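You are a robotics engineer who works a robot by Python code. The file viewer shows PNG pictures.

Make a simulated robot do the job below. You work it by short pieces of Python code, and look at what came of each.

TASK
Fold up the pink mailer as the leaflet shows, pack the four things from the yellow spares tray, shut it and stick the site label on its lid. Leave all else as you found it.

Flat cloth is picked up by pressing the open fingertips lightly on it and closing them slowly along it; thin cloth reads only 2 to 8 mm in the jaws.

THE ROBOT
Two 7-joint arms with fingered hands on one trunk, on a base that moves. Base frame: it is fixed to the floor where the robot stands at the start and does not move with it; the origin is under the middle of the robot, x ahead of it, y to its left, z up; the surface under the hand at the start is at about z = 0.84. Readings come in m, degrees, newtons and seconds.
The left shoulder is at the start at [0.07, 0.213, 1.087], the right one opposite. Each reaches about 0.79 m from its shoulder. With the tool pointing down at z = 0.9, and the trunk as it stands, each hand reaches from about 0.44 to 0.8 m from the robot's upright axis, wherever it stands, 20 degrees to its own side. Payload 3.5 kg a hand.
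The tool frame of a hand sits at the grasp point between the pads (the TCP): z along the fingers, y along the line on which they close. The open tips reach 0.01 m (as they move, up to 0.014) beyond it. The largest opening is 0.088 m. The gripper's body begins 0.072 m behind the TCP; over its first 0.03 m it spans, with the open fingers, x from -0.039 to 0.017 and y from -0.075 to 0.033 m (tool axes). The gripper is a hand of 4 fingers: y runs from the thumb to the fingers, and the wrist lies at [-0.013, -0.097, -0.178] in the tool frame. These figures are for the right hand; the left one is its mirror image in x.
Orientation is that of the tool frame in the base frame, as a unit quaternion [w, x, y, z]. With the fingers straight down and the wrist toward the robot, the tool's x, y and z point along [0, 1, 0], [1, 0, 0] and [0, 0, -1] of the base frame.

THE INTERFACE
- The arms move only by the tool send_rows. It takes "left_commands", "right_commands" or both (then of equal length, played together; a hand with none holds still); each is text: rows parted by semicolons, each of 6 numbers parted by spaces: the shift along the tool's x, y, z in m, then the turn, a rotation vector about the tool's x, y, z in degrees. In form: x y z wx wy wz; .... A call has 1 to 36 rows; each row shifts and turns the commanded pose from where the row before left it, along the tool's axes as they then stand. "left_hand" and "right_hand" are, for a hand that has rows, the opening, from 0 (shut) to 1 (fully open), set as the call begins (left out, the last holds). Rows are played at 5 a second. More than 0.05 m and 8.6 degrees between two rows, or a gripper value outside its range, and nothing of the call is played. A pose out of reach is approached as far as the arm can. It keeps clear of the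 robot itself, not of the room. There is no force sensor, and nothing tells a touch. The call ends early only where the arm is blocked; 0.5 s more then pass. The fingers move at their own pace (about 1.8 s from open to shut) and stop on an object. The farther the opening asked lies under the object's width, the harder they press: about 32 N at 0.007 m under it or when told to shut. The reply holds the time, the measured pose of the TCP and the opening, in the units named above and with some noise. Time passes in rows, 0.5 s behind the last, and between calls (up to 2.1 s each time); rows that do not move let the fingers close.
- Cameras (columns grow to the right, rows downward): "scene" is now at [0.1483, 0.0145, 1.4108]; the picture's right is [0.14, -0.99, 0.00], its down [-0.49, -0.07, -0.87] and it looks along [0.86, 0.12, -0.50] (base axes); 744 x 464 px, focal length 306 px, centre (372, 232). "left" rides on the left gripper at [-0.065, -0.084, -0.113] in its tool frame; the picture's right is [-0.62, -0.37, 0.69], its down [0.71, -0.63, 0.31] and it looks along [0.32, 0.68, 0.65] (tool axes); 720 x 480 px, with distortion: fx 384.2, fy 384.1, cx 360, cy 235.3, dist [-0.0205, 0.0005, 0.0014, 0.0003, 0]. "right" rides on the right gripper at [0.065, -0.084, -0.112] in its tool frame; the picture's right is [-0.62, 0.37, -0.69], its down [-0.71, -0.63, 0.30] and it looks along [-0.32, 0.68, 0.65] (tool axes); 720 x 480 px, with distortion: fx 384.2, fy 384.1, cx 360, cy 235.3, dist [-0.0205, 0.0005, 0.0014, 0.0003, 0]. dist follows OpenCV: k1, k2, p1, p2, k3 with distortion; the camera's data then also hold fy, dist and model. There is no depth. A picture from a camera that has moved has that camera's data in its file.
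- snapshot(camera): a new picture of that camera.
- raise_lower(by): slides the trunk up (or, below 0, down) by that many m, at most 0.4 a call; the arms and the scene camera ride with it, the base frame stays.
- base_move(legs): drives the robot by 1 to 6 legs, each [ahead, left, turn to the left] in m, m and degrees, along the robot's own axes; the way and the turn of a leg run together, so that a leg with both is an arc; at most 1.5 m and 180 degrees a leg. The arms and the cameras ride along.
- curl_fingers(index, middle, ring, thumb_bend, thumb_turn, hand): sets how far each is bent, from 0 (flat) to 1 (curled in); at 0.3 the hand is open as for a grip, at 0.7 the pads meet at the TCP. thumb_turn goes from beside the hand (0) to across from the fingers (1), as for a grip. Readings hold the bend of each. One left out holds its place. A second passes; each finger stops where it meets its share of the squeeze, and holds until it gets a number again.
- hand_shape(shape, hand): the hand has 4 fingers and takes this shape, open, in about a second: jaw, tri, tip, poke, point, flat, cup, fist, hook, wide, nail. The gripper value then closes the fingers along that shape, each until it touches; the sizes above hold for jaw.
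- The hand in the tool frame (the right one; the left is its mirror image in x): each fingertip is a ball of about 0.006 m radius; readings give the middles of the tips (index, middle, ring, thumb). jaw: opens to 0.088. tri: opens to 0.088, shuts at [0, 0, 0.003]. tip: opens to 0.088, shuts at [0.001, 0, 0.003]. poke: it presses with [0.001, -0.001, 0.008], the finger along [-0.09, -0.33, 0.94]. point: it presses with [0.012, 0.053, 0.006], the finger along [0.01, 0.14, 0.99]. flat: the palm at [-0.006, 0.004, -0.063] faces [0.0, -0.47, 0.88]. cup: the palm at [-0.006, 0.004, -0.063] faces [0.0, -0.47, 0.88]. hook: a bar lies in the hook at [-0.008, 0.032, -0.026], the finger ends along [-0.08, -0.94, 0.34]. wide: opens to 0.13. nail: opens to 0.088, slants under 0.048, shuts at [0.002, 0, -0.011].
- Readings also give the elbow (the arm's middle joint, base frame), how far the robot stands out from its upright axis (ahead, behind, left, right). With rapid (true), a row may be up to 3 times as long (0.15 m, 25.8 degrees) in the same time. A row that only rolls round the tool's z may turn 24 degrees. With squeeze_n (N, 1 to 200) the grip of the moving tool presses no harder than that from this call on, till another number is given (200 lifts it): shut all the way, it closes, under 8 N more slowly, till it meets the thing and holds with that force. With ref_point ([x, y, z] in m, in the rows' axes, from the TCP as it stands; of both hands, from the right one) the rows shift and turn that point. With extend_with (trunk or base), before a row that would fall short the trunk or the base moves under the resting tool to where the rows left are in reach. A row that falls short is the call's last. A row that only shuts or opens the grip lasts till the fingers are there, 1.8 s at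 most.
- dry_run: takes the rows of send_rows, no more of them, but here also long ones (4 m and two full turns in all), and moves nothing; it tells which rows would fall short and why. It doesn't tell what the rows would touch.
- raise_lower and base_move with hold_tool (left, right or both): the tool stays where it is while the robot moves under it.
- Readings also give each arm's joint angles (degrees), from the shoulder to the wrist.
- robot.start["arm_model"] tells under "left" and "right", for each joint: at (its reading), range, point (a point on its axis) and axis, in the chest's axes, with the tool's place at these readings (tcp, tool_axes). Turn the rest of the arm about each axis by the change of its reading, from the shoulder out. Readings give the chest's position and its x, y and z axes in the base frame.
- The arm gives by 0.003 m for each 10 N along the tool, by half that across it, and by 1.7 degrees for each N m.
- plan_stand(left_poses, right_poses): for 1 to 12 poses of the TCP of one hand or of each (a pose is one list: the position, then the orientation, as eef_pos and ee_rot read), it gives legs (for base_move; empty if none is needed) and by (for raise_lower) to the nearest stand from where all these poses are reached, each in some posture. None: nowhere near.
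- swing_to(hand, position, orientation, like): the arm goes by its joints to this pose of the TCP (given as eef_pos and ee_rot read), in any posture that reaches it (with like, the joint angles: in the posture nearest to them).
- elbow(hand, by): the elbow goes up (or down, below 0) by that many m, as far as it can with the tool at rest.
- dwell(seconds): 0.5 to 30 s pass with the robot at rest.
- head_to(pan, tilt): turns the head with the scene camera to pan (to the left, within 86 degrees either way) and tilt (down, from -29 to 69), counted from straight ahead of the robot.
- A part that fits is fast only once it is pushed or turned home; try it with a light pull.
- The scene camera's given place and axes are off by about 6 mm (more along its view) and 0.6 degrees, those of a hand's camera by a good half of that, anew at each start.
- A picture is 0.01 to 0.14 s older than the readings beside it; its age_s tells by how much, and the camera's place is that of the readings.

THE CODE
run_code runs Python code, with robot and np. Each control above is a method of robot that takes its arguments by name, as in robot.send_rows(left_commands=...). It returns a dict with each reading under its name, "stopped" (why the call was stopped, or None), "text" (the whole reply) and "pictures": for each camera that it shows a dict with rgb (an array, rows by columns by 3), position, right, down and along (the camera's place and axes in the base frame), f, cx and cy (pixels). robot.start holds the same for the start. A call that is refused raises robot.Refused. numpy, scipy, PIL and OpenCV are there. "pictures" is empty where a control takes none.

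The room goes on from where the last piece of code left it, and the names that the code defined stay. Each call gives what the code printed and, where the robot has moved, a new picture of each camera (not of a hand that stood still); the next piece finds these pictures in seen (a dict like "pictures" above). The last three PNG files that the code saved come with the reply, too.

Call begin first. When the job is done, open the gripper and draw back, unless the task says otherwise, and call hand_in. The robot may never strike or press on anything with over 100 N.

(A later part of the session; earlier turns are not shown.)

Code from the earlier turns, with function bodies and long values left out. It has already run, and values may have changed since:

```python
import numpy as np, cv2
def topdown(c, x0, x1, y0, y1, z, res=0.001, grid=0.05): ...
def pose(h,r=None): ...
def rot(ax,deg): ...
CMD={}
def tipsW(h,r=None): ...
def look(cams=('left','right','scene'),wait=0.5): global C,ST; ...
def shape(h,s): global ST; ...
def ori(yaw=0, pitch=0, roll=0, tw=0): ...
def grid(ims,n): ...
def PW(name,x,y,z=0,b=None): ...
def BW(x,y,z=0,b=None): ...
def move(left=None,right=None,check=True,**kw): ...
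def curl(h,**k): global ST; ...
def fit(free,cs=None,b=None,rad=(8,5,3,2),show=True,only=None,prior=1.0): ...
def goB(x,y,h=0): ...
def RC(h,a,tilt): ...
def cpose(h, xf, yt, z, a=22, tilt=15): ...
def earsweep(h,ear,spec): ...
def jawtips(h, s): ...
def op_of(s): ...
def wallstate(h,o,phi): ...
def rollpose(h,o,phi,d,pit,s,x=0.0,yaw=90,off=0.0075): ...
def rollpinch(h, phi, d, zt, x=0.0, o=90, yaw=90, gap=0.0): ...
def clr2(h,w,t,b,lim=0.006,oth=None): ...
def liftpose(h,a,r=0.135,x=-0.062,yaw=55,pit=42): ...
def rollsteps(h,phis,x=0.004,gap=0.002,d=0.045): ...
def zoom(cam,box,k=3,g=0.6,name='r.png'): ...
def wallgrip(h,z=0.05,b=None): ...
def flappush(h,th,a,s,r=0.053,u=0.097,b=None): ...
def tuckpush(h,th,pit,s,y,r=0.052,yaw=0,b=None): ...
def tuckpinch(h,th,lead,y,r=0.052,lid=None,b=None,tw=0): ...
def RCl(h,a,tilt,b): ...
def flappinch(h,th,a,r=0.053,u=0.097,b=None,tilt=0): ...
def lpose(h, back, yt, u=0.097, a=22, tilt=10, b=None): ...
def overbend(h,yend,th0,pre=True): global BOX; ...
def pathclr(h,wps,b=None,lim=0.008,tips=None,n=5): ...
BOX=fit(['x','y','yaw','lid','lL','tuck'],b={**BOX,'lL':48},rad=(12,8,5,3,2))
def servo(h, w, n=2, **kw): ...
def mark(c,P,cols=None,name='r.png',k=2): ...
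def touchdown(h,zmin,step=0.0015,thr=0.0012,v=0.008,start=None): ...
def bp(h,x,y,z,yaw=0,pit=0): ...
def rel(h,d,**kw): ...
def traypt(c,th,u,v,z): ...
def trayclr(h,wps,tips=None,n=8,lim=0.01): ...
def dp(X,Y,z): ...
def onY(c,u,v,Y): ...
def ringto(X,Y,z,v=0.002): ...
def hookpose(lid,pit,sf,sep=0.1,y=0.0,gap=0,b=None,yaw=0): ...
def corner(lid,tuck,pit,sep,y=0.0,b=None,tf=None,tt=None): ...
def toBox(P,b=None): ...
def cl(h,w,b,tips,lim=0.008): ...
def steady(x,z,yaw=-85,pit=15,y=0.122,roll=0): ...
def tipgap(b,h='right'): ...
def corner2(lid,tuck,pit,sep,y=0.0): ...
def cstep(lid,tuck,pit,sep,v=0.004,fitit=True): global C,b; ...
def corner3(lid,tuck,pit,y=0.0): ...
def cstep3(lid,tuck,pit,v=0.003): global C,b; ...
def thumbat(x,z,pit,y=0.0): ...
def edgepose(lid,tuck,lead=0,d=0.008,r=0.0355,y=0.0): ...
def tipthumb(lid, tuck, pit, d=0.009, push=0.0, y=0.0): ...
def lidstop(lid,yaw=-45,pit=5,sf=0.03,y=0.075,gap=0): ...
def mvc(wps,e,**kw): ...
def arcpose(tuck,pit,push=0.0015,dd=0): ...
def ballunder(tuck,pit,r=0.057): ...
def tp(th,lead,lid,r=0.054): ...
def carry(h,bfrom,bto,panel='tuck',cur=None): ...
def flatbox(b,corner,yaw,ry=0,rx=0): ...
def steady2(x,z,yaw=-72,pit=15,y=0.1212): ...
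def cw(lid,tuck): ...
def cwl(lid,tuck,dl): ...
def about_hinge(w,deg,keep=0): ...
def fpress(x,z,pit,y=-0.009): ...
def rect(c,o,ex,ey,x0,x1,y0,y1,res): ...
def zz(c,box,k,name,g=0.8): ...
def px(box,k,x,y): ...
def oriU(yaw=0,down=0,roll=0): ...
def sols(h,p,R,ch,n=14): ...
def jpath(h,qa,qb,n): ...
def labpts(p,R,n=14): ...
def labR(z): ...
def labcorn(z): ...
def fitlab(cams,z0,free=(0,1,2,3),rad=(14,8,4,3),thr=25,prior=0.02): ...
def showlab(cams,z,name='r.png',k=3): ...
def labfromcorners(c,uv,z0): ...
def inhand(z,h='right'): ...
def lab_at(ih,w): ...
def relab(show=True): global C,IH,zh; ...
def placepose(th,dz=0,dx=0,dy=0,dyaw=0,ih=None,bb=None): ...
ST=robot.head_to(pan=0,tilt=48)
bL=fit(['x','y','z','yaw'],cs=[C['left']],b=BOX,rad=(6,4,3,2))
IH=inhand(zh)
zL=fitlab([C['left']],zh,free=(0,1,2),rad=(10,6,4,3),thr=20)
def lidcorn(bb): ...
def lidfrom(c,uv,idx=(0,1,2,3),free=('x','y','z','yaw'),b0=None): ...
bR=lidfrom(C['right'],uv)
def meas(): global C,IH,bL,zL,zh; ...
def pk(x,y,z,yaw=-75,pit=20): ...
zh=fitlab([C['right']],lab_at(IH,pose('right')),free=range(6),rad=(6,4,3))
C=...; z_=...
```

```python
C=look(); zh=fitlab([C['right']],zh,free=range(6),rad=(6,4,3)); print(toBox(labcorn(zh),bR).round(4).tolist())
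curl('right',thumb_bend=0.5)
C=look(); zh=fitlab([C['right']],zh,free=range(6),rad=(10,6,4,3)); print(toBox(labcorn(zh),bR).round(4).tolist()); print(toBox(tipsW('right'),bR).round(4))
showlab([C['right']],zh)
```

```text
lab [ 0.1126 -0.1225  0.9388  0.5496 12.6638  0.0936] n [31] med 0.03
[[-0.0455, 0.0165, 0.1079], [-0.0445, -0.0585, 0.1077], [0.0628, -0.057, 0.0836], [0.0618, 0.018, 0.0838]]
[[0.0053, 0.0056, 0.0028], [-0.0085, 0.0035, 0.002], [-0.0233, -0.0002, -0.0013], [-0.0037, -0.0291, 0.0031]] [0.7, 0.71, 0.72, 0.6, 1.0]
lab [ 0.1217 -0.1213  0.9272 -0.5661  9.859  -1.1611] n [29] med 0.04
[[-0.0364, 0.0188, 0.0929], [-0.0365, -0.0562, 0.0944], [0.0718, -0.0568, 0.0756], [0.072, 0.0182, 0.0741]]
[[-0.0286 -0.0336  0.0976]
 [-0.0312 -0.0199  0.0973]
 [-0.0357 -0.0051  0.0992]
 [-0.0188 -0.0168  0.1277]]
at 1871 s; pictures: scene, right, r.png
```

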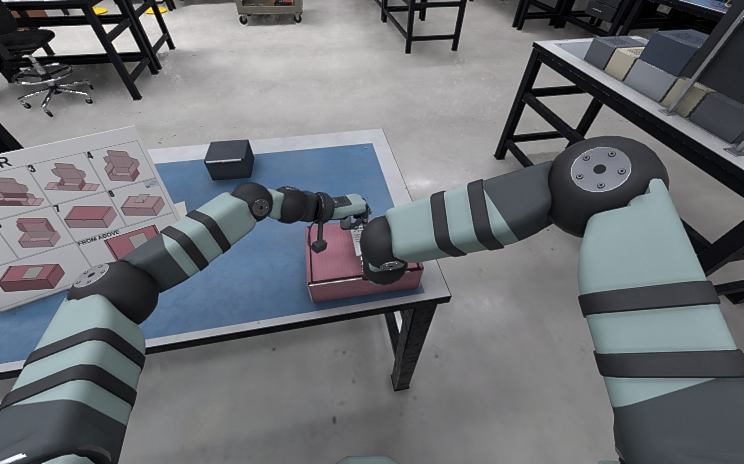

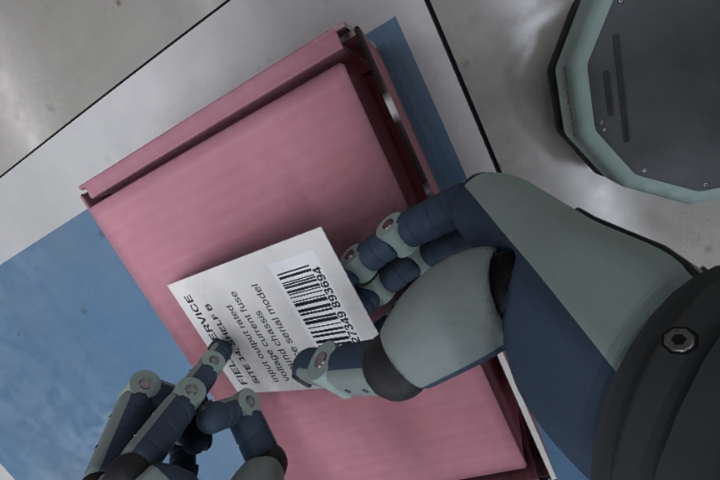

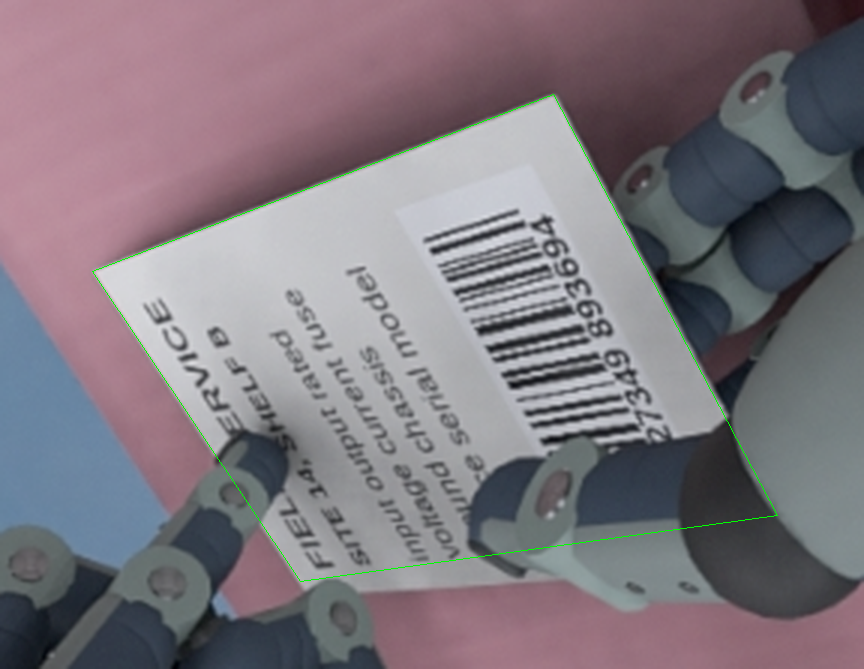

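```python
zL=fitlab([C['left']],z_,free=(0,1,2,3,4),rad=(10,6,3),thr=20); print(toBox(labcorn(zL),bL).round(4).tolist())
for d in ([-0.005,0,0.0005],[-0.005,0,0.0]):
    rel('right',d,v=0.004,quiet=True,hold=1); C=look(); zL=fitlab([C['left']],zL,free=(0,1,2,3,4),rad=(14,8,3),thr=20); print(toBox(labcorn(zL),bL).round(4).tolist())
showlab([C['left']],zL,k=2)
```

```text
lab [ 0.1164 -0.1237  0.9363 -0.223  13.9194 -0.6027] n [35] med 0.37
[[-0.0448, 0.0147, 0.1029], [-0.0439, -0.0602, 0.1037], [0.0629, -0.0591, 0.0772], [0.0619, 0.0159, 0.0765]]
lab [ 0.1163 -0.1237  0.9364 -0.1973 13.8867 -0.6027] n [35] med 0.31
[[-0.0449, 0.0147, 0.103], [-0.0439, -0.0603, 0.1038], [0.0629, -0.0591, 0.0774], [0.0619, 0.0159, 0.0766]]
lab [ 0.116  -0.1236  0.935  -0.2191 13.504  -0.6027] n [28] med 0.13
[[-0.0453, 0.0148, 0.1012], [-0.0443, -0.0602, 0.102], [0.0626, -0.059, 0.0763], [0.0616, 0.016, 0.0755]]
at 1873 s; pictures: scene, right, r.png
```

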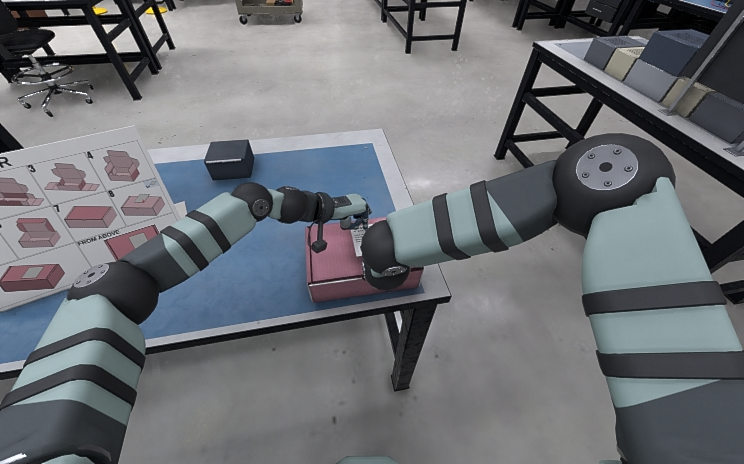

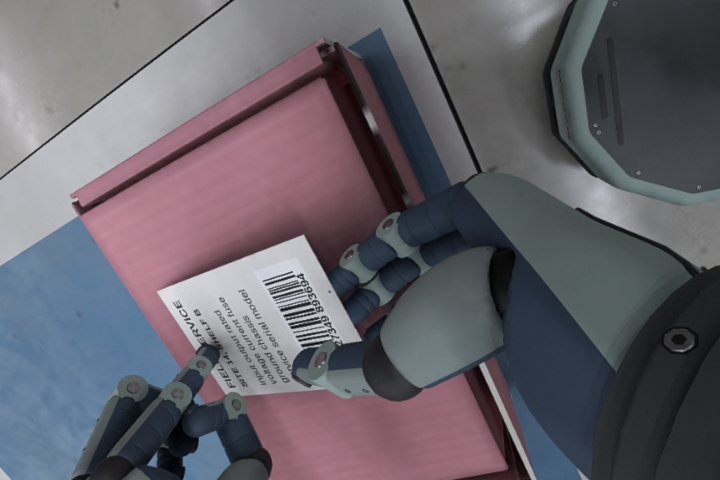

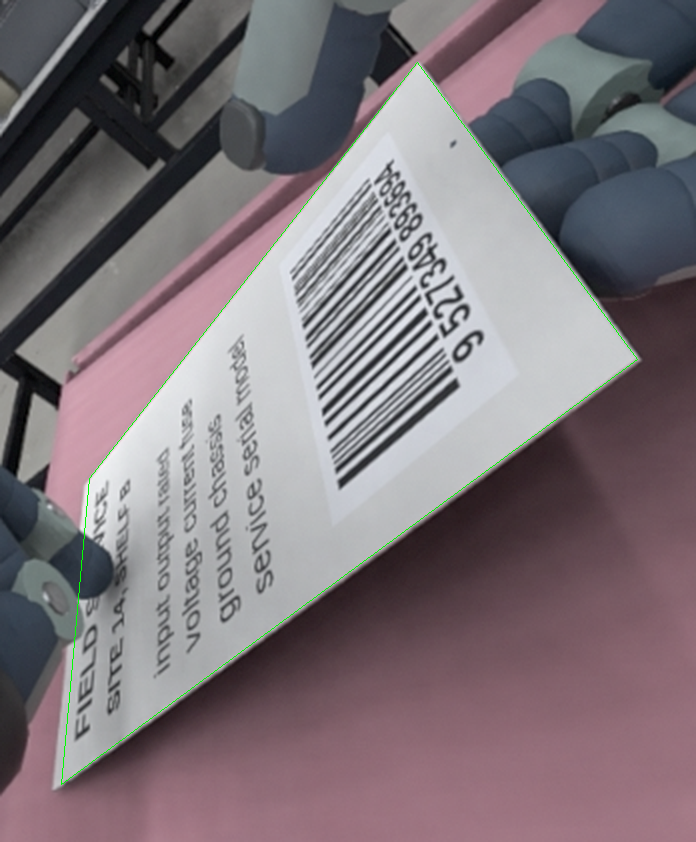

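```python
for d in ([-0.006,0,0.0],[-0.008,0,0.001]):
    rel('right',d,v=0.003,quiet=True,hold=1); C=look(); print(toBox(tipsW('right'),bR).round(4).tolist())
z0=np.array([*PW('lid',0.23425,-0.022,-0.002,{**bL,'z':0.844}),-0.3,-2,0])
zL=fitlab([C['left']],z0,free=(0,1,2,3),rad=(24,14,8,3),thr=20); print(toBox(labcorn(zL),bL).round(4).tolist())
showlab([C['left']],zL,k=2)
```

```text
[[-0.0439, -0.0347, 0.0983], [-0.0464, -0.0209, 0.098], [-0.051, -0.0061, 0.0998], [-0.0341, -0.0178, 0.1284]]
[[-0.0526, -0.0343, 0.098], [-0.0551, -0.0205, 0.0977], [-0.0596, -0.0057, 0.0995], [-0.0428, -0.0174, 0.1281]]
lab [ 0.1174 -0.1253  0.9212  2.986  -2.      0.    ] n [34] med 0.13
[[-0.0473, 0.01, 0.073], [-0.0423, -0.0648, 0.073], [0.0674, -0.0575, 0.0768], [0.0624, 0.0173, 0.0768]]
at 1876 s; pictures: scene, right, r.png
```

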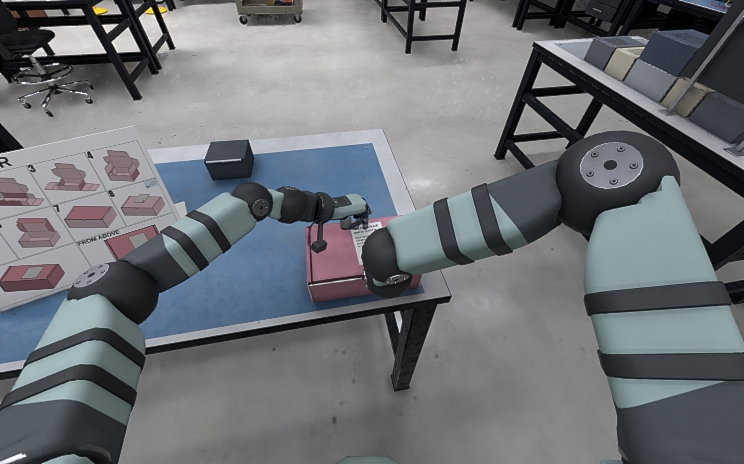

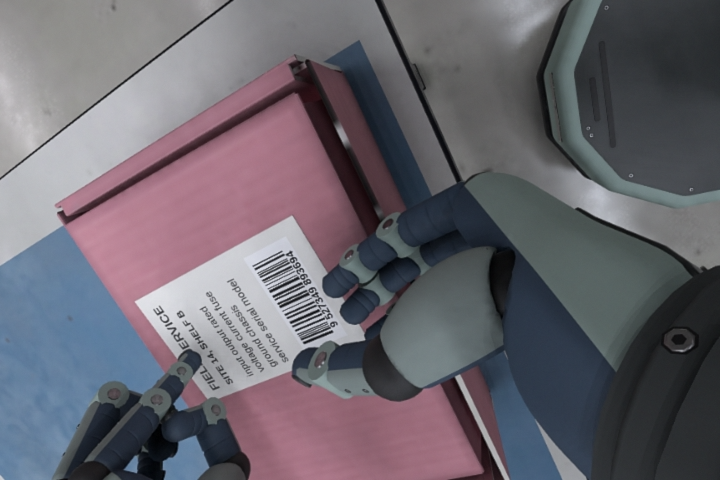

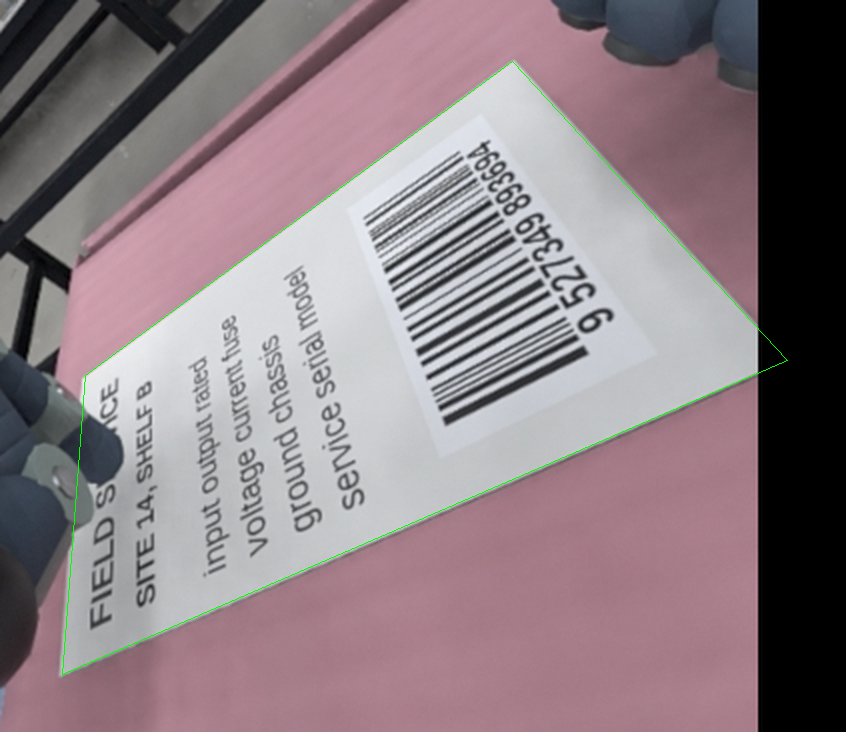

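```python
p,R=CMD['right']; pl,Rl=CMD['left']
move(left=[(pl+np.array([0,0,0.015]),Rl),pk(0.03,0.10,0.16,-70,22)],right=[(p+np.array([-0.003,0,0.015]),R),(p+np.array([0.0,-0.02,0.07]),R)],v=0.02)
C=look()
zR=fitlab([C['right']],np.array([*PW('lid',0.23425,-0.022,-0.002,bR),2,-2,0]),free=(0,1,2,3),rad=(20,12,6,3),thr=20); print(toBox(labcorn(zR),bR).round(4).tolist())
ims=[topdown(C[k],0.0,0.22,-0.25,0.05,0.921,res=0.00035,grid=0.05) for k in('right','left')]
grid(ims,2).save('r.png')
```

```text
left at [0.1427 0.0001 1.0094] err mm [ 2.4 -0.3  0.6] deg [-0.2  0.2 -0.3] open 0.0003
right at [ 0.0495 -0.1499  1.0181] err mm [-0.4 -0.6  1.2] deg [0.1 0.  0.1] open 0.0206
lab [ 0.1163 -0.127   0.924   3.2789 -2.      0.    ] n [45] med 0.11
[[-0.0448, 0.0093, 0.079], [-0.0402, -0.0656, 0.079], [0.0695, -0.0588, 0.0829], [0.0649, 0.016, 0.0829]]
at 1878 s; pictures: scene, right, left, r.png
```

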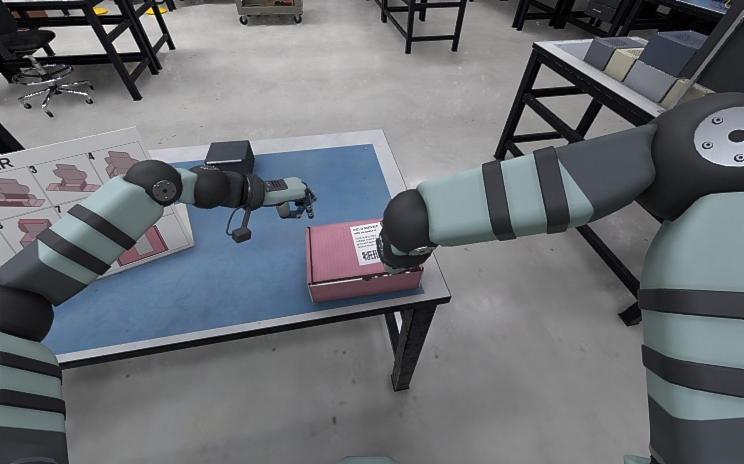

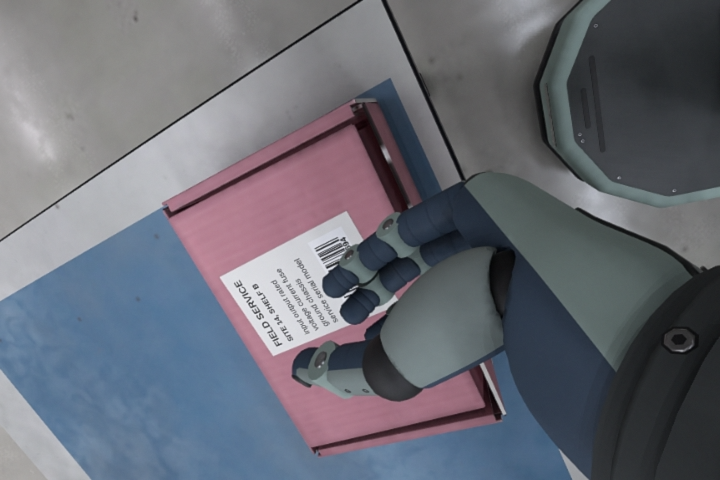

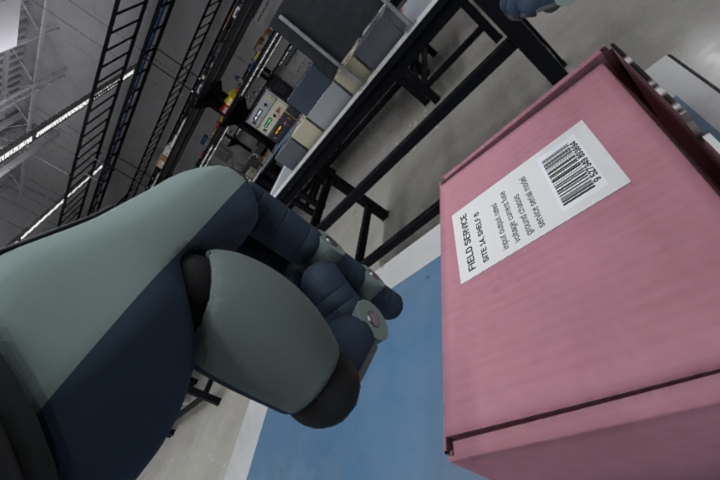

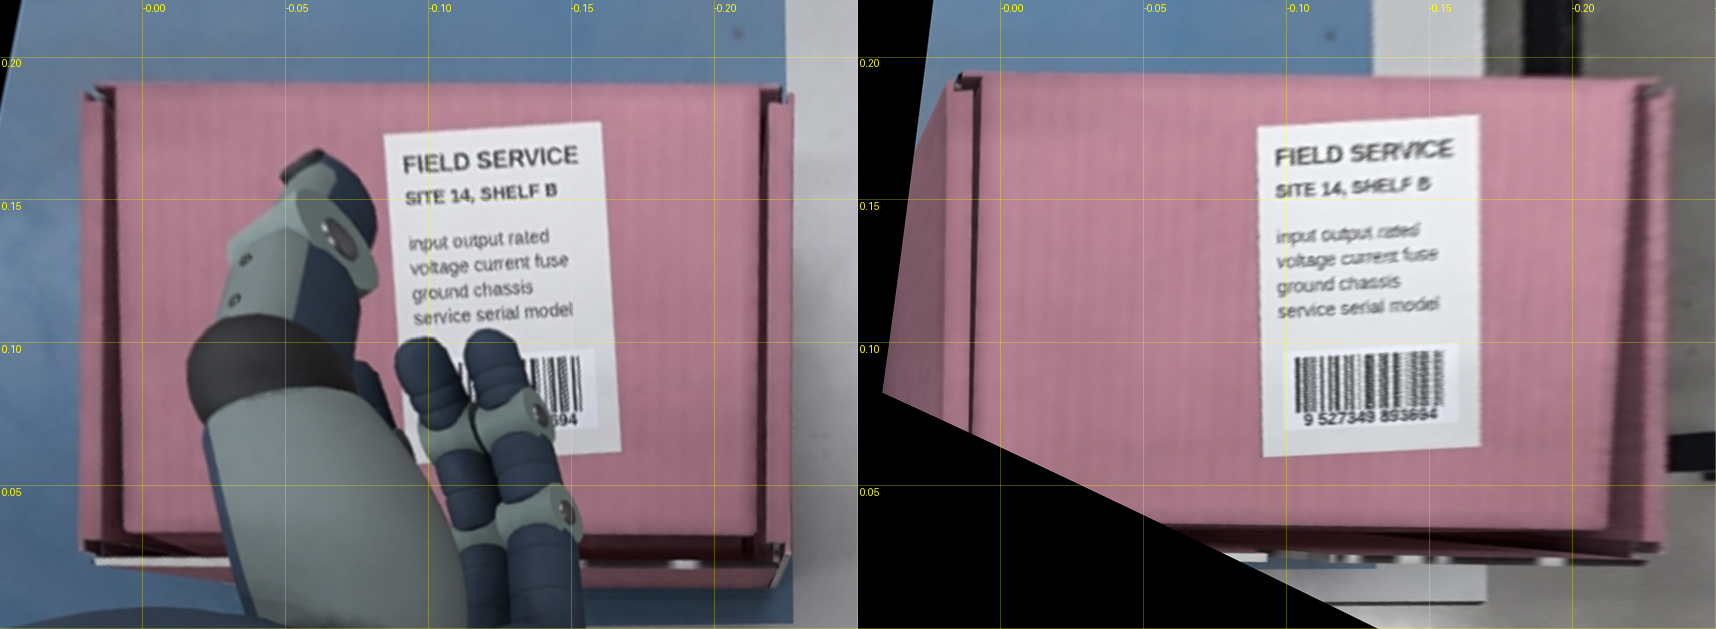

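```python
p,R=CMD['right']
move(right=[(np.array([0.0,-0.22,1.02]),rot('z',15)@R)],v=0.025)
C=look(); zR=fitlab([C['right']],zR,free=(0,1,2,3),rad=(12,6,3),thr=20); zR0=zR.copy()
move(left=[pk(0.003,-0.034,0.105,-70,22)],v=0.025)
servo('left',pk(0.003,-0.034,0.088,-70,22),v=0.008)
C=look(); zL=fitlab([C['left']],zL,free=(0,1,2,3),rad=(12,8,3),thr=20); print((tipsW('left')[0]-zL[:3])@labR(zL), toBox(tipsW('left')[0],bL))
```

```text
right at [-0.0015 -0.2211  1.0212] err mm [-1.5 -1.1  1.2] deg [0.3 0.1 0.1] open 0.0206
lab [ 0.1132 -0.1292  0.9253  2.78   -2.      0.    ] n [46] med 0.27
left at [ 0.112  -0.1344  0.9543] err mm [ 0.7 -1.2  0.5] deg [ 0.   0.1 -0.1] open 0.0003
left err [ 0.5  1.9 -0.4]
lab [ 0.1176 -0.1249  0.9214  3.0362 -2.      0.    ] n [37] med 0.07
[-0.007  -0.0082  0.0129] [ 0.0034 -0.0321  0.0878]
at 1886 s; pictures: scene, right, left
```

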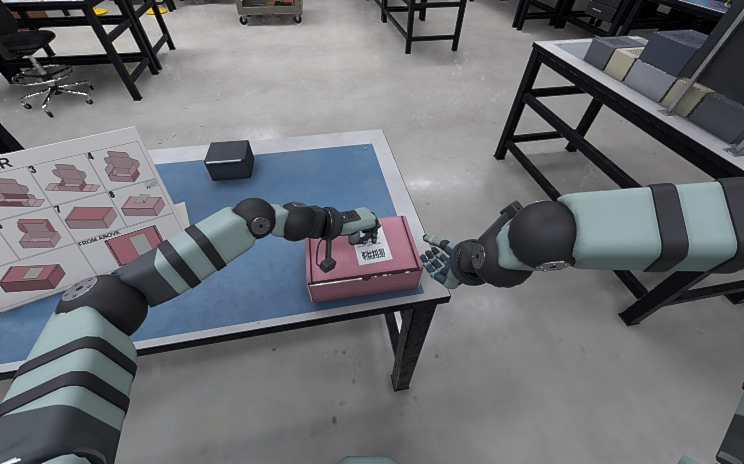

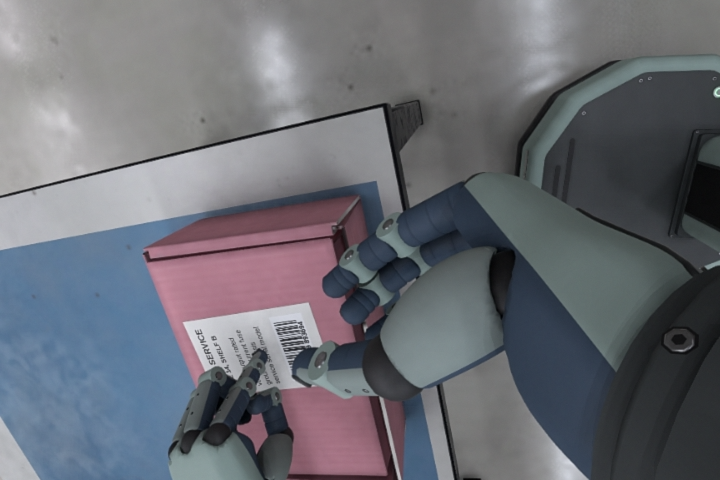

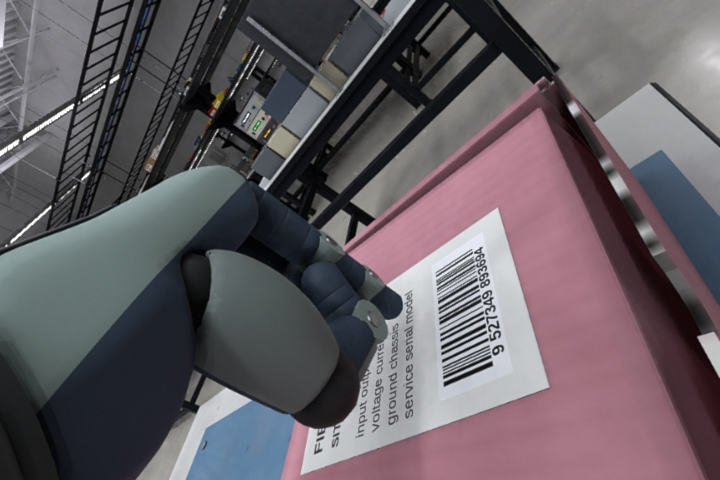

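```python
def chk():
    global C,zL,zR
    C=look(); zL=fitlab([C['left']],zL,free=(0,1,2,3),rad=(12,8,3),thr=20); zR=fitlab([C['right']],zR,free=(0,1,3),rad=(8,5,3),thr=20)
    print('tip',((tipsW('left')[0]-zL[:3])@labR(zL)).round(4),'lag',((pose('left')[0]-CMD['left'][0])*1000).round(1),'moved',((zR-zR0)*[1000,1000,1000,1,1,1]).round(1)[:4])
rel('left',[0,0,-0.0062],v=0.003,quiet=True,hold=1); chk()
rel('left',[-0.0028,0.002,-0.001],v=0.002,quiet=True,hold=1); chk()
```

```text
lab [ 0.1176 -0.1255  0.9226  2.9863 -2.      0.    ] n [35] med 0.04
lab [ 0.1129 -0.1289  0.9253  3.0274 -2.      0.    ] n [30] med 0.25
tip [-0.007  -0.0091  0.0043] lag [ 1.3 -1.7 -0.1] moved [-0.3  0.3  0.   0.2]
lab [ 0.1177 -0.1245  0.9229  3.017  -2.      0.    ] n [33] med 0.06
lab [ 0.1131 -0.1289  0.9253  2.9446 -2.      0.    ] n [31] med 0.24
tip [-0.0101 -0.0085  0.0031] lag [ 1.1 -2.3 -0.1] moved [-0.1  0.3  0.   0.2]
at 1888 s; pictures: scene, left
```

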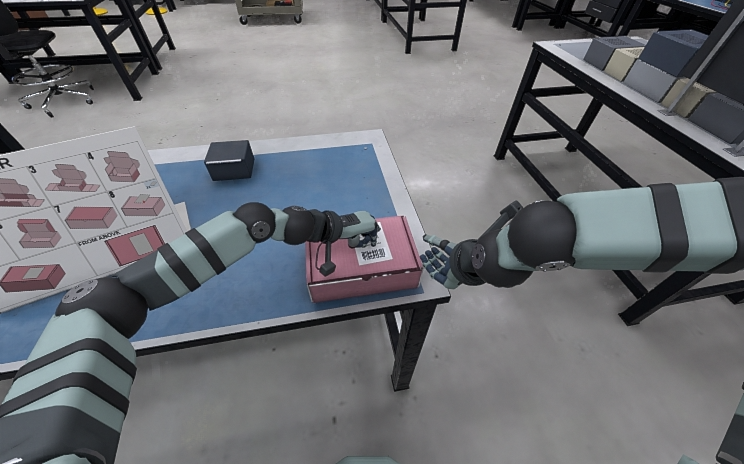

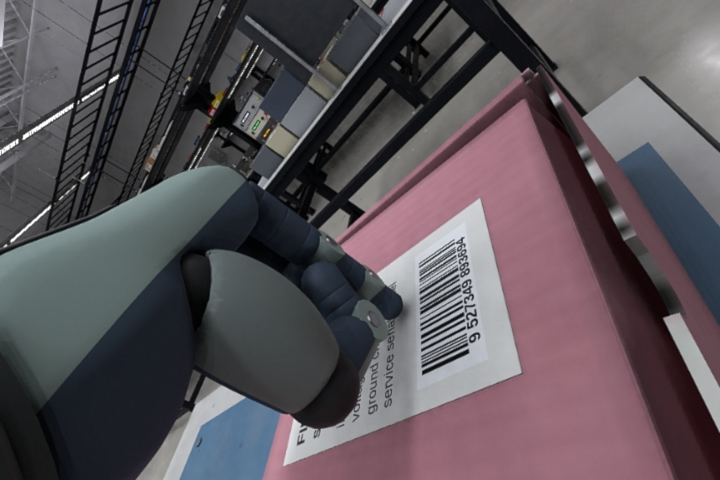

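```python
rel('left',[-0.003,0.003,-0.0015],v=0.002,quiet=True,hold=1); chk()
zoom('left',(320,220,500,400),5,name='l.png'); zoom('right',(200,300,340,420),6,name='r.png')
```

```text
lab [ 0.1169 -0.1254  0.9227  2.9414 -2.      0.    ] n [31] med 0.14
lab [ 0.1131 -0.1289  0.9253  2.9639 -2.      0.    ] n [33] med 0.22
tip [-0.0118 -0.0037  0.0043] lag [ 1.3 -1.4  2.4] moved [-0.1  0.3  0.   0.2]
at 1890 s; pictures: scene, l.png, r.png
```

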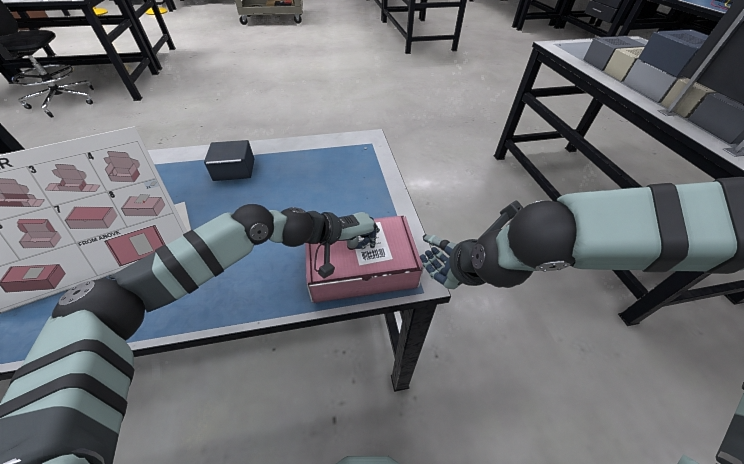

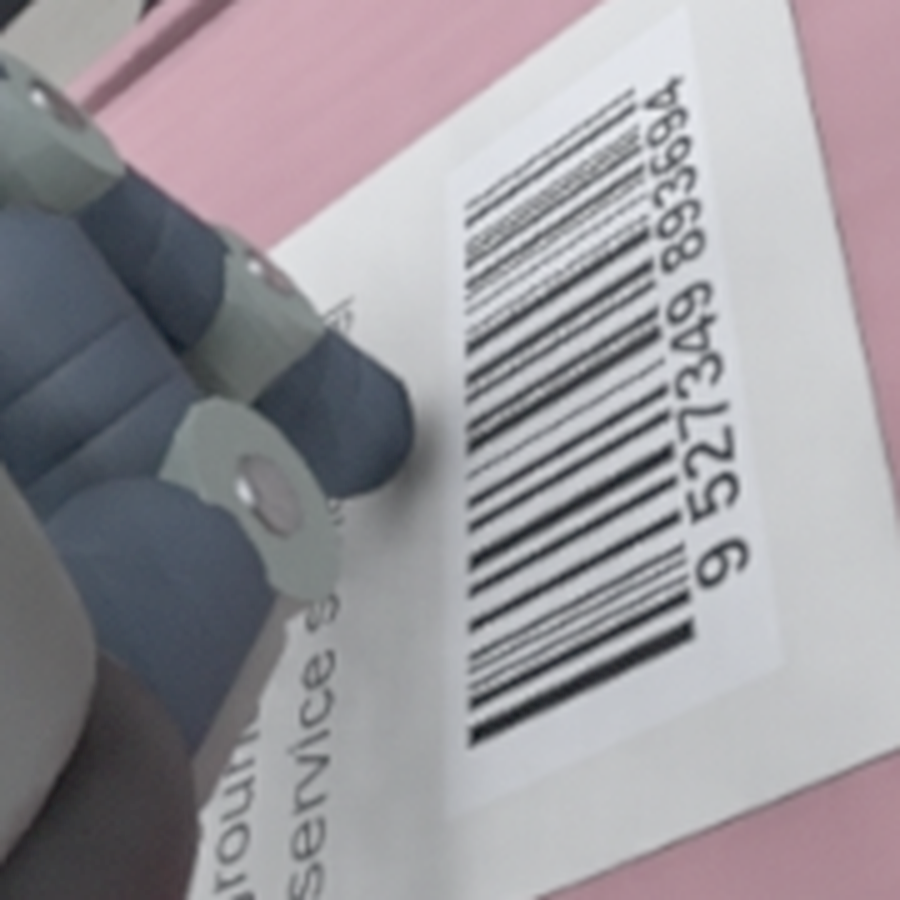

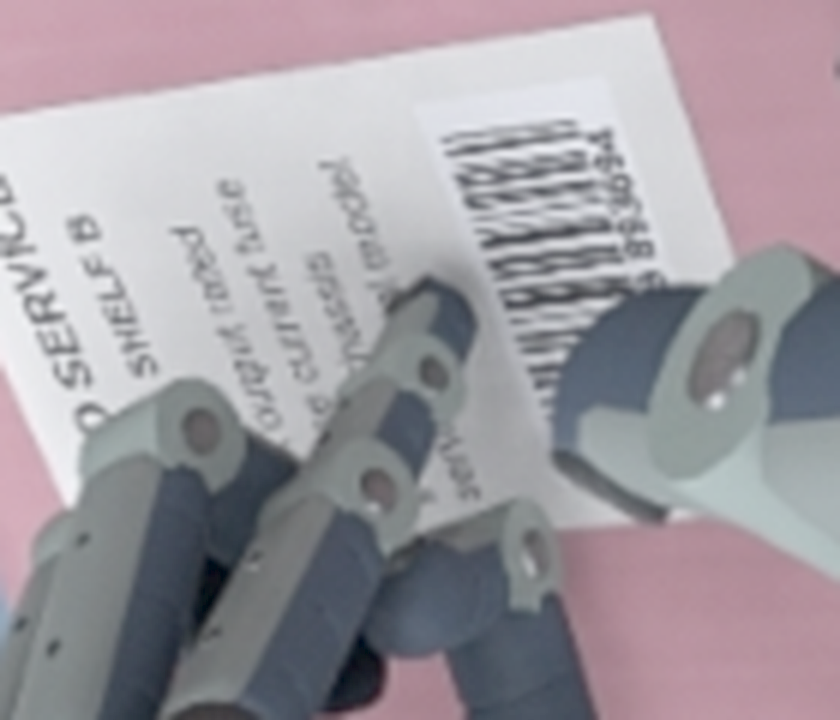

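```python
rel('left',[0,0,-0.0035],v=0.003,quiet=True,hold=6); chk(); print(ST['left_fingertips'][0],toBox(tipsW('left')[0],bL).round(4))
rel('left',[0,0,0.014],v=0.01,quiet=True); chk()
```

```text
lab [ 0.1177 -0.1247  0.9224  3.0891 -2.      0.    ] n [30] med 0.11
lab [ 0.1126 -0.13    0.9253  3.1799 -2.      0.    ] n [33] med 0.24
tip [-0.0121 -0.004   0.0009] lag [ 1.9 -1.2  2.2] moved [-0.6 -0.8  0.   0.4]
[-0.0018, 0.0006, 0.003] [-0.0015 -0.0281  0.0767]
lab [ 0.117  -0.1252  0.9227  2.8823 -2.      0.    ] n [36] med 0.04
lab [ 0.1125 -0.13    0.9253  3.1963 -2.      0.    ] n [33] med 0.23
tip [-0.0118 -0.0016  0.0125] lag [ 1.8 -0.6  0.4] moved [-0.7 -0.8  0.   0.4]
at 1894 s; pictures: scene, left
```

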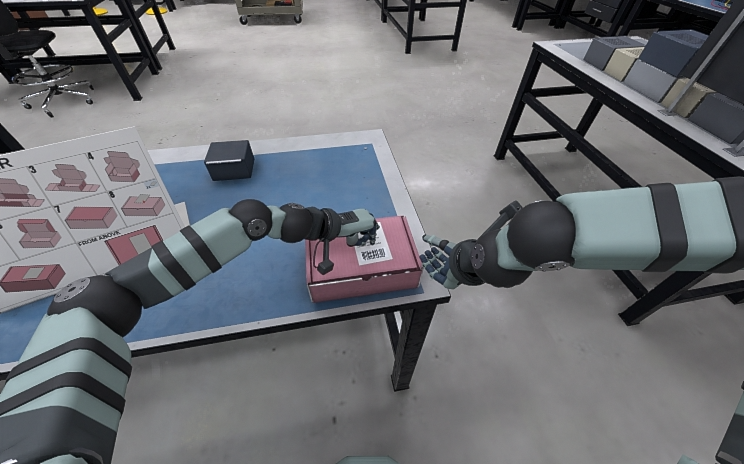

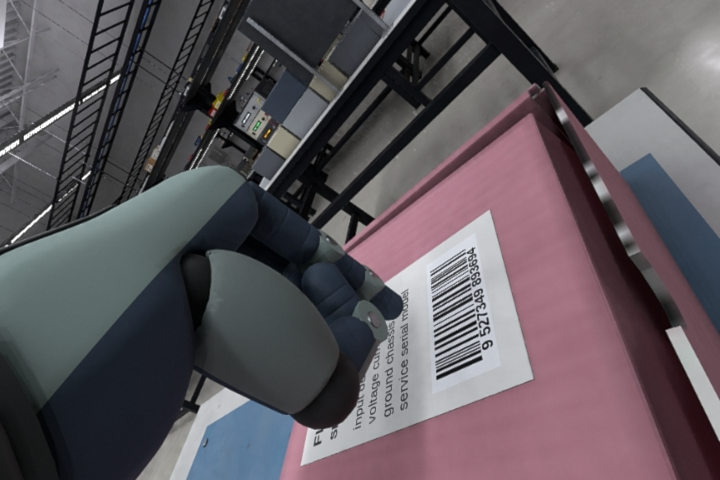

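```python
def lpress(lx,ly,depth,hold=5,look_=False):
    P=zLref[:3]+labR(zLref)@np.array([lx,ly,0]); q=toBox(P,bL)
    up=pk(q[0],q[1],q[2]+0.018,-70,22); mid=pk(q[0],q[1],q[2]+0.007,-70,22); dn=pk(q[0],q[1],q[2]+0.006-depth,-70,22)
    move(left=[up],v=0.025,quiet=True); move(left=[mid],v=0.012,quiet=True); move(left=[dn],v=0.003,quiet=True,hold=hold)
    print((lx,ly),'lag',((pose('left')[0]-CMD['left'][0])*1000).round(1),'tip',((tipsW('left')[0]-zLref[:3])@labR(zLref)).round(4),ST['left_fingertips'][0])
    if look_: chk(); zoom('left',(320,200,560,420),4,name='l.png')
    move(left=[up],v=0.012,quiet=True)
zLref=zL.copy(); zLref[2]=0.9222
lpress(0.002,0.002,0.009,look_=True); chk()
```

```text
left at [ 0.1205 -0.1237  0.926 ] err mm [-0.4 -1.3  3.9] deg [-0.2 -0.1 -0.1] open 0.0003
(0.002, 0.002) lag [-0.4 -1.3  3.9] tip [ 0.0017 -0.0004  0.0013] [-0.0023, 0.0002, 0.0027]
lab [ 0.1167 -0.1252  0.9211  3.0371 -2.      0.    ] n [29] med 0.02
lab [ 0.1122 -0.13    0.9253  3.1249 -2.      0.    ] n [30] med 0.28
tip [ 0.0021 -0.0004  0.0024] lag [-0.4 -1.3  3.9] moved [-1.  -0.8  0.   0.3]
lab [ 0.1169 -0.1258  0.9224  3.0472 -2.      0.    ] n [41] med 0.05
lab [ 0.1125 -0.1301  0.9253  3.0779 -2.      0.    ] n [41] med 0.27
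tip [0.0029 0.0025 0.0213] lag [0.3 0.8 2.5] moved [-0.7 -0.9  0.   0.3]
at 1899 s; pictures: scene, left, l.png
```

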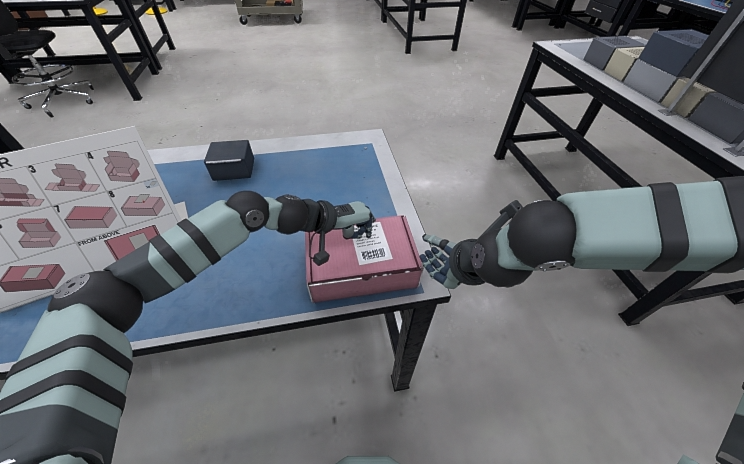

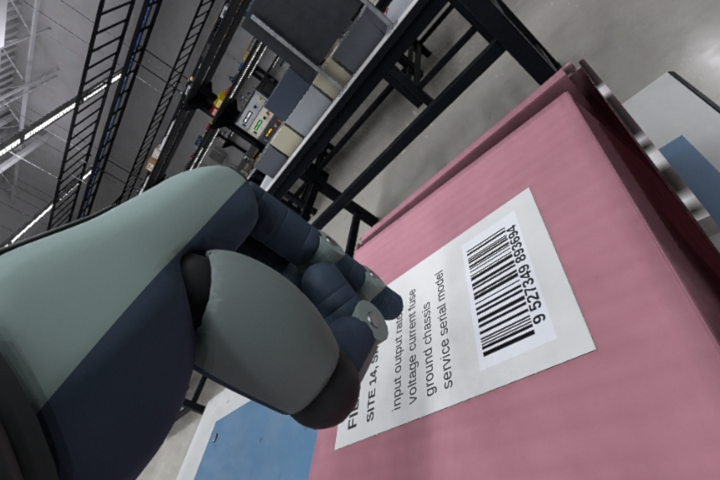

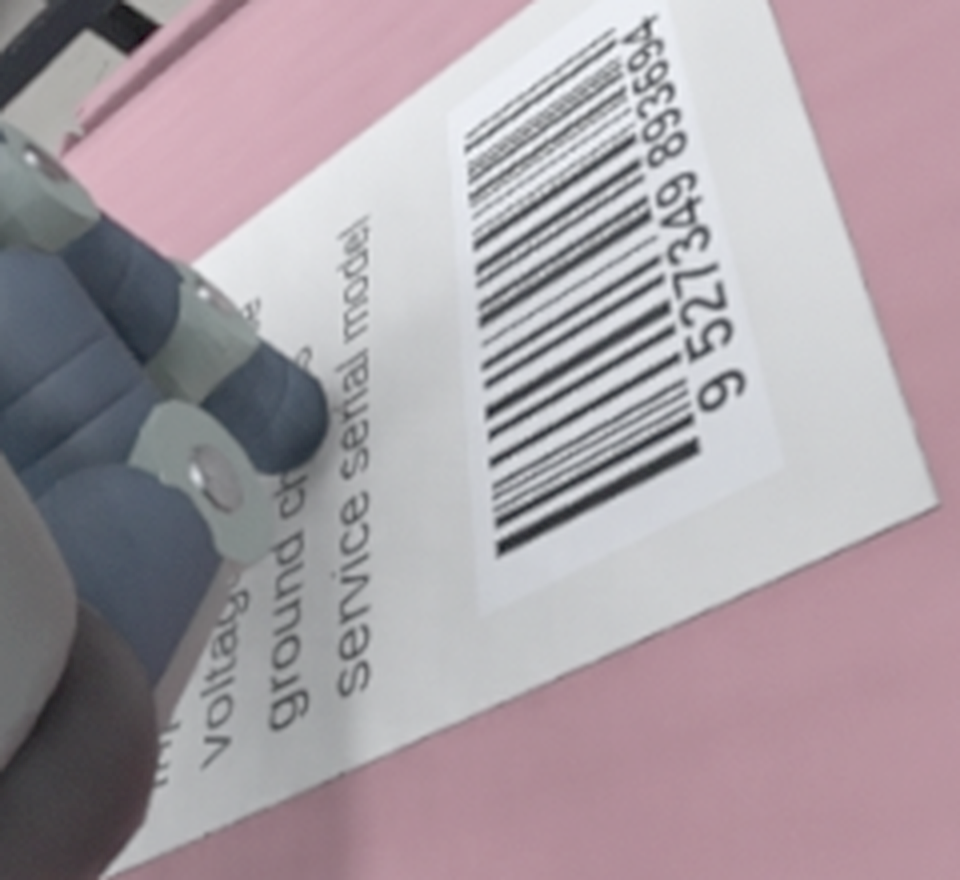

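```python
p,R=CMD['right']; move(right=[(p+np.array([-0.01,-0.04,0.02]),R)],v=0.025,quiet=True)
q=toBox(zLref[:3]+labR(zLref)@np.array([-0.043,-0.026,0]),bL); print(pathclr('left',[pk(q[0],q[1],q[2]+0.018,-70,22)],lim=0.04))
for lx,ly in ((0.043,0.0),(0.043,-0.026),(0.043,0.026),(0.015,0.026),(0.015,-0.026),(-0.015,-0.026),(-0.015,0.026),(-0.043,0.026),(-0.043,-0.026),(-0.04,0.0)):
    lpress(lx,ly,0.008+(0.002 if lx<-0.03 else 0),hold=4)
move(left=[pk(0.02,0.10,0.17,-70,22)],v=0.03)
C=look(); zL=fitlab([C['left']],zL,free=(0,1,2,3),rad=(12,8,3),thr=20)
```

```text
{'f0/lid': 14, 'f0/tuck': 36}
left at [ 0.1633 -0.1226  0.9282] err mm [ 1.1 -1.1  4.7] deg [-0.3 -0.  -0.3] open 0.0003
(0.043, 0.0) lag [ 1.1 -1.1  4.7] tip [ 0.0441 -0.0012  0.0027] [-0.0027, 0.0, 0.0019]
(0.043, -0.026) lag [1.6 0.2 3.6] tip [ 0.0452 -0.0251  0.0022] [-0.0014, 0.0004, 0.0029]
(0.043, 0.026) lag [ 1.  -2.6  2.7] tip [0.0438 0.0233 0.0005] [-0.0023, -0.0008, 0.0022]
left at [ 0.1364 -0.1009  0.9343] err mm [ 3.3 -1.9  1.8] deg [-0.  -0.1 -0.2] open 0.0003
(0.015, 0.026) lag [ 0.7 -0.5  3.7] tip [0.0161 0.0258 0.0018] [-0.0016, -0.0024, 0.0019]
left at [ 0.1368 -0.1503  0.9263] err mm [ 1.6 -2.5  3.1] deg [-0.2 -0.1 -0.1] open 0.0003
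(0.015, -0.026) lag [ 1.6 -2.5  3.1] tip [ 0.0169 -0.0275  0.0021] [-0.002, 0.0003, 0.0017]
left at [ 0.1061 -0.1506  0.9258] err mm [ 1.7 -1.2  4.7] deg [-0.3 -0.2 -0.1] open 0.0003
(-0.015, -0.026) lag [ 1.7 -1.2  4.7] tip [-0.0133 -0.0273  0.0026] [-0.0019, 0.0013, 0.0021]
left at [ 0.1045 -0.1006  0.9325] err mm [ 2.7 -3.1  2.4] deg [-0.1  0.1 -0.2] open 0.0003
left at [ 0.1037 -0.0994  0.9258] err mm [ 1.8 -1.9  4.7] deg [-0.2 -0.   0. ] open 0.0003
(-0.015, 0.026) lag [ 1.8 -1.9  4.7] tip [-0.0132  0.024   0.0026] [-0.0019, 0.0013, 0.0021]
left at [ 0.075  -0.1016  0.9255] err mm [ 0.2 -1.9  6.4] deg [-0.3 -0.1 -0.1] open 0.0003
(-0.043, 0.026) lag [ 0.2 -1.9  6.4] tip [-0.0428  0.0242  0.0025] [-0.0024, 0.0, 0.0025]
left at [ 0.0757 -0.1026  0.9439] err mm [ 0.9 -2.9  2.8] deg [ 0.1 -0.1 -0.1] open 0.0003
left at [ 0.079  -0.1537  0.9246] err mm [ 1.7 -2.   5.6] deg [-0.4 -0.1 -0.2] open 0.0003
(-0.043, -0.026) lag [ 1.7 -2.   5.6] tip [-0.0414 -0.028   0.0017] [-0.0024, -0.0001, 0.0023]
left at [ 0.0802 -0.1266  0.9243] err mm [ 1.4 -2.3  4.4] deg [-0.3 -0.2 -0.1] open 0.0003
(-0.04, 0.0) lag [ 1.4 -2.3  4.4] tip [-0.0383 -0.001   0.0003] [-0.0018, -0.0003, 0.0033]
left at [ 0.1326 -0.0022  1.0191] err mm [ 1.7 -1.9  1. ] deg [ 0.   0.  -0.2] open 0.0003
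lab [ 0.1178 -0.1202  0.9268  3.1297 -2.      0.    ] n [56] med 0.21
at 1944 s; pictures: scene, right, left
```

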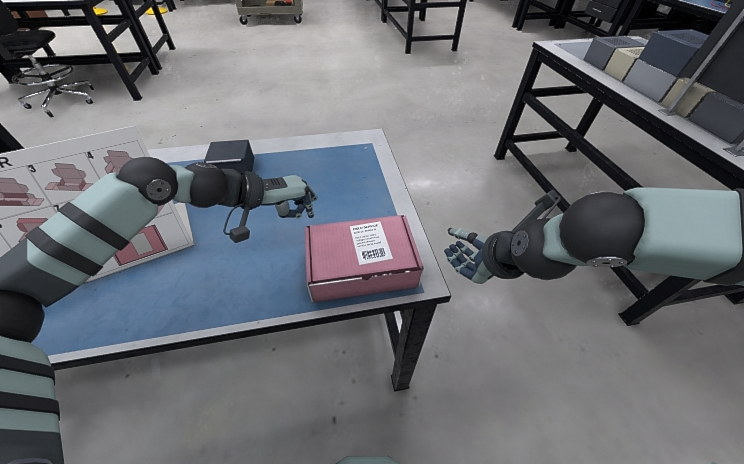

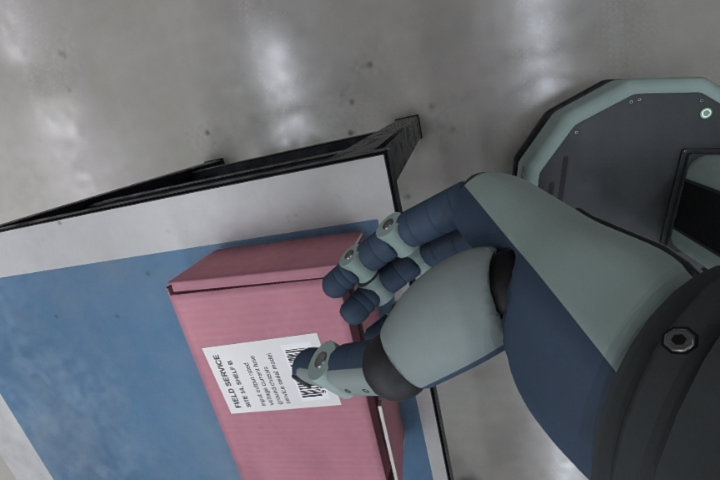

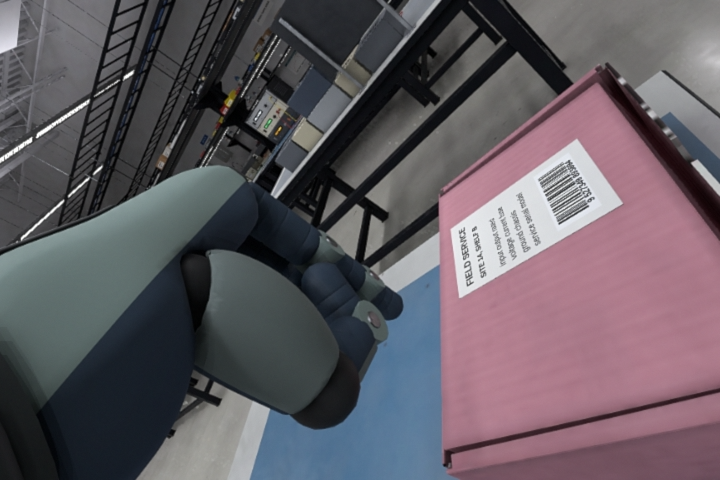

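```python
shape('left','jaw')
wl=[(BW(-0.06,0.20,0.17),ori(-70,15))]
print(pathclr('left',wl,lim=0.03)); move(left=wl,lh=1.0,v=0.03)
p,R=CMD['right']; move(right=[(p+np.array([-0.01,-0.03,0.04]),R)],rh=1.0,v=0.03,squeeze_n=200)
C=look(); b1=fit(['x','y','yaw','lid','B','F'],cs=[C['left'],C['scene']],b=BOX,rad=(5,3,2))
ST=robot.dwell(seconds=20)
C=look(); b2=fit(['x','y','yaw','lid','B','F','oL','oR'],cs=[C['left'],C['scene']],b=b1,rad=(5,3,2))
zoom('scene',(285,195,445,320),8,g=0.8,name='s.png'); zoom('left',(340,40,720,420),3,g=0.7,name='l.png')
```

```text
{}
left at [0.0506 0.0954 1.0147] err mm [ 0.5 -2.4  0.2] deg [0.  0.1 0.1] open 0.0816
right at [-0.0203 -0.2897  1.0814] err mm [-0.3  0.3  1.4] deg [ 0.3  0.1 -0.1] open 0.0486
fit {'x': 0.1094, 'y': -0.1023, 'yaw': -0.9, 'lid': 94.9, 'B': 86.1, 'F': 85.8} n [560, 539] med 0.60
fit {'x': 0.1095, 'y': -0.1026, 'yaw': -0.8, 'lid': 94.8, 'B': 86.2, 'F': 85.8, 'oL': 90.1, 'oR': 87.8} n [555, 552] med 0.50
at 1976 s; pictures: scene, right, left, s.png, l.png
```

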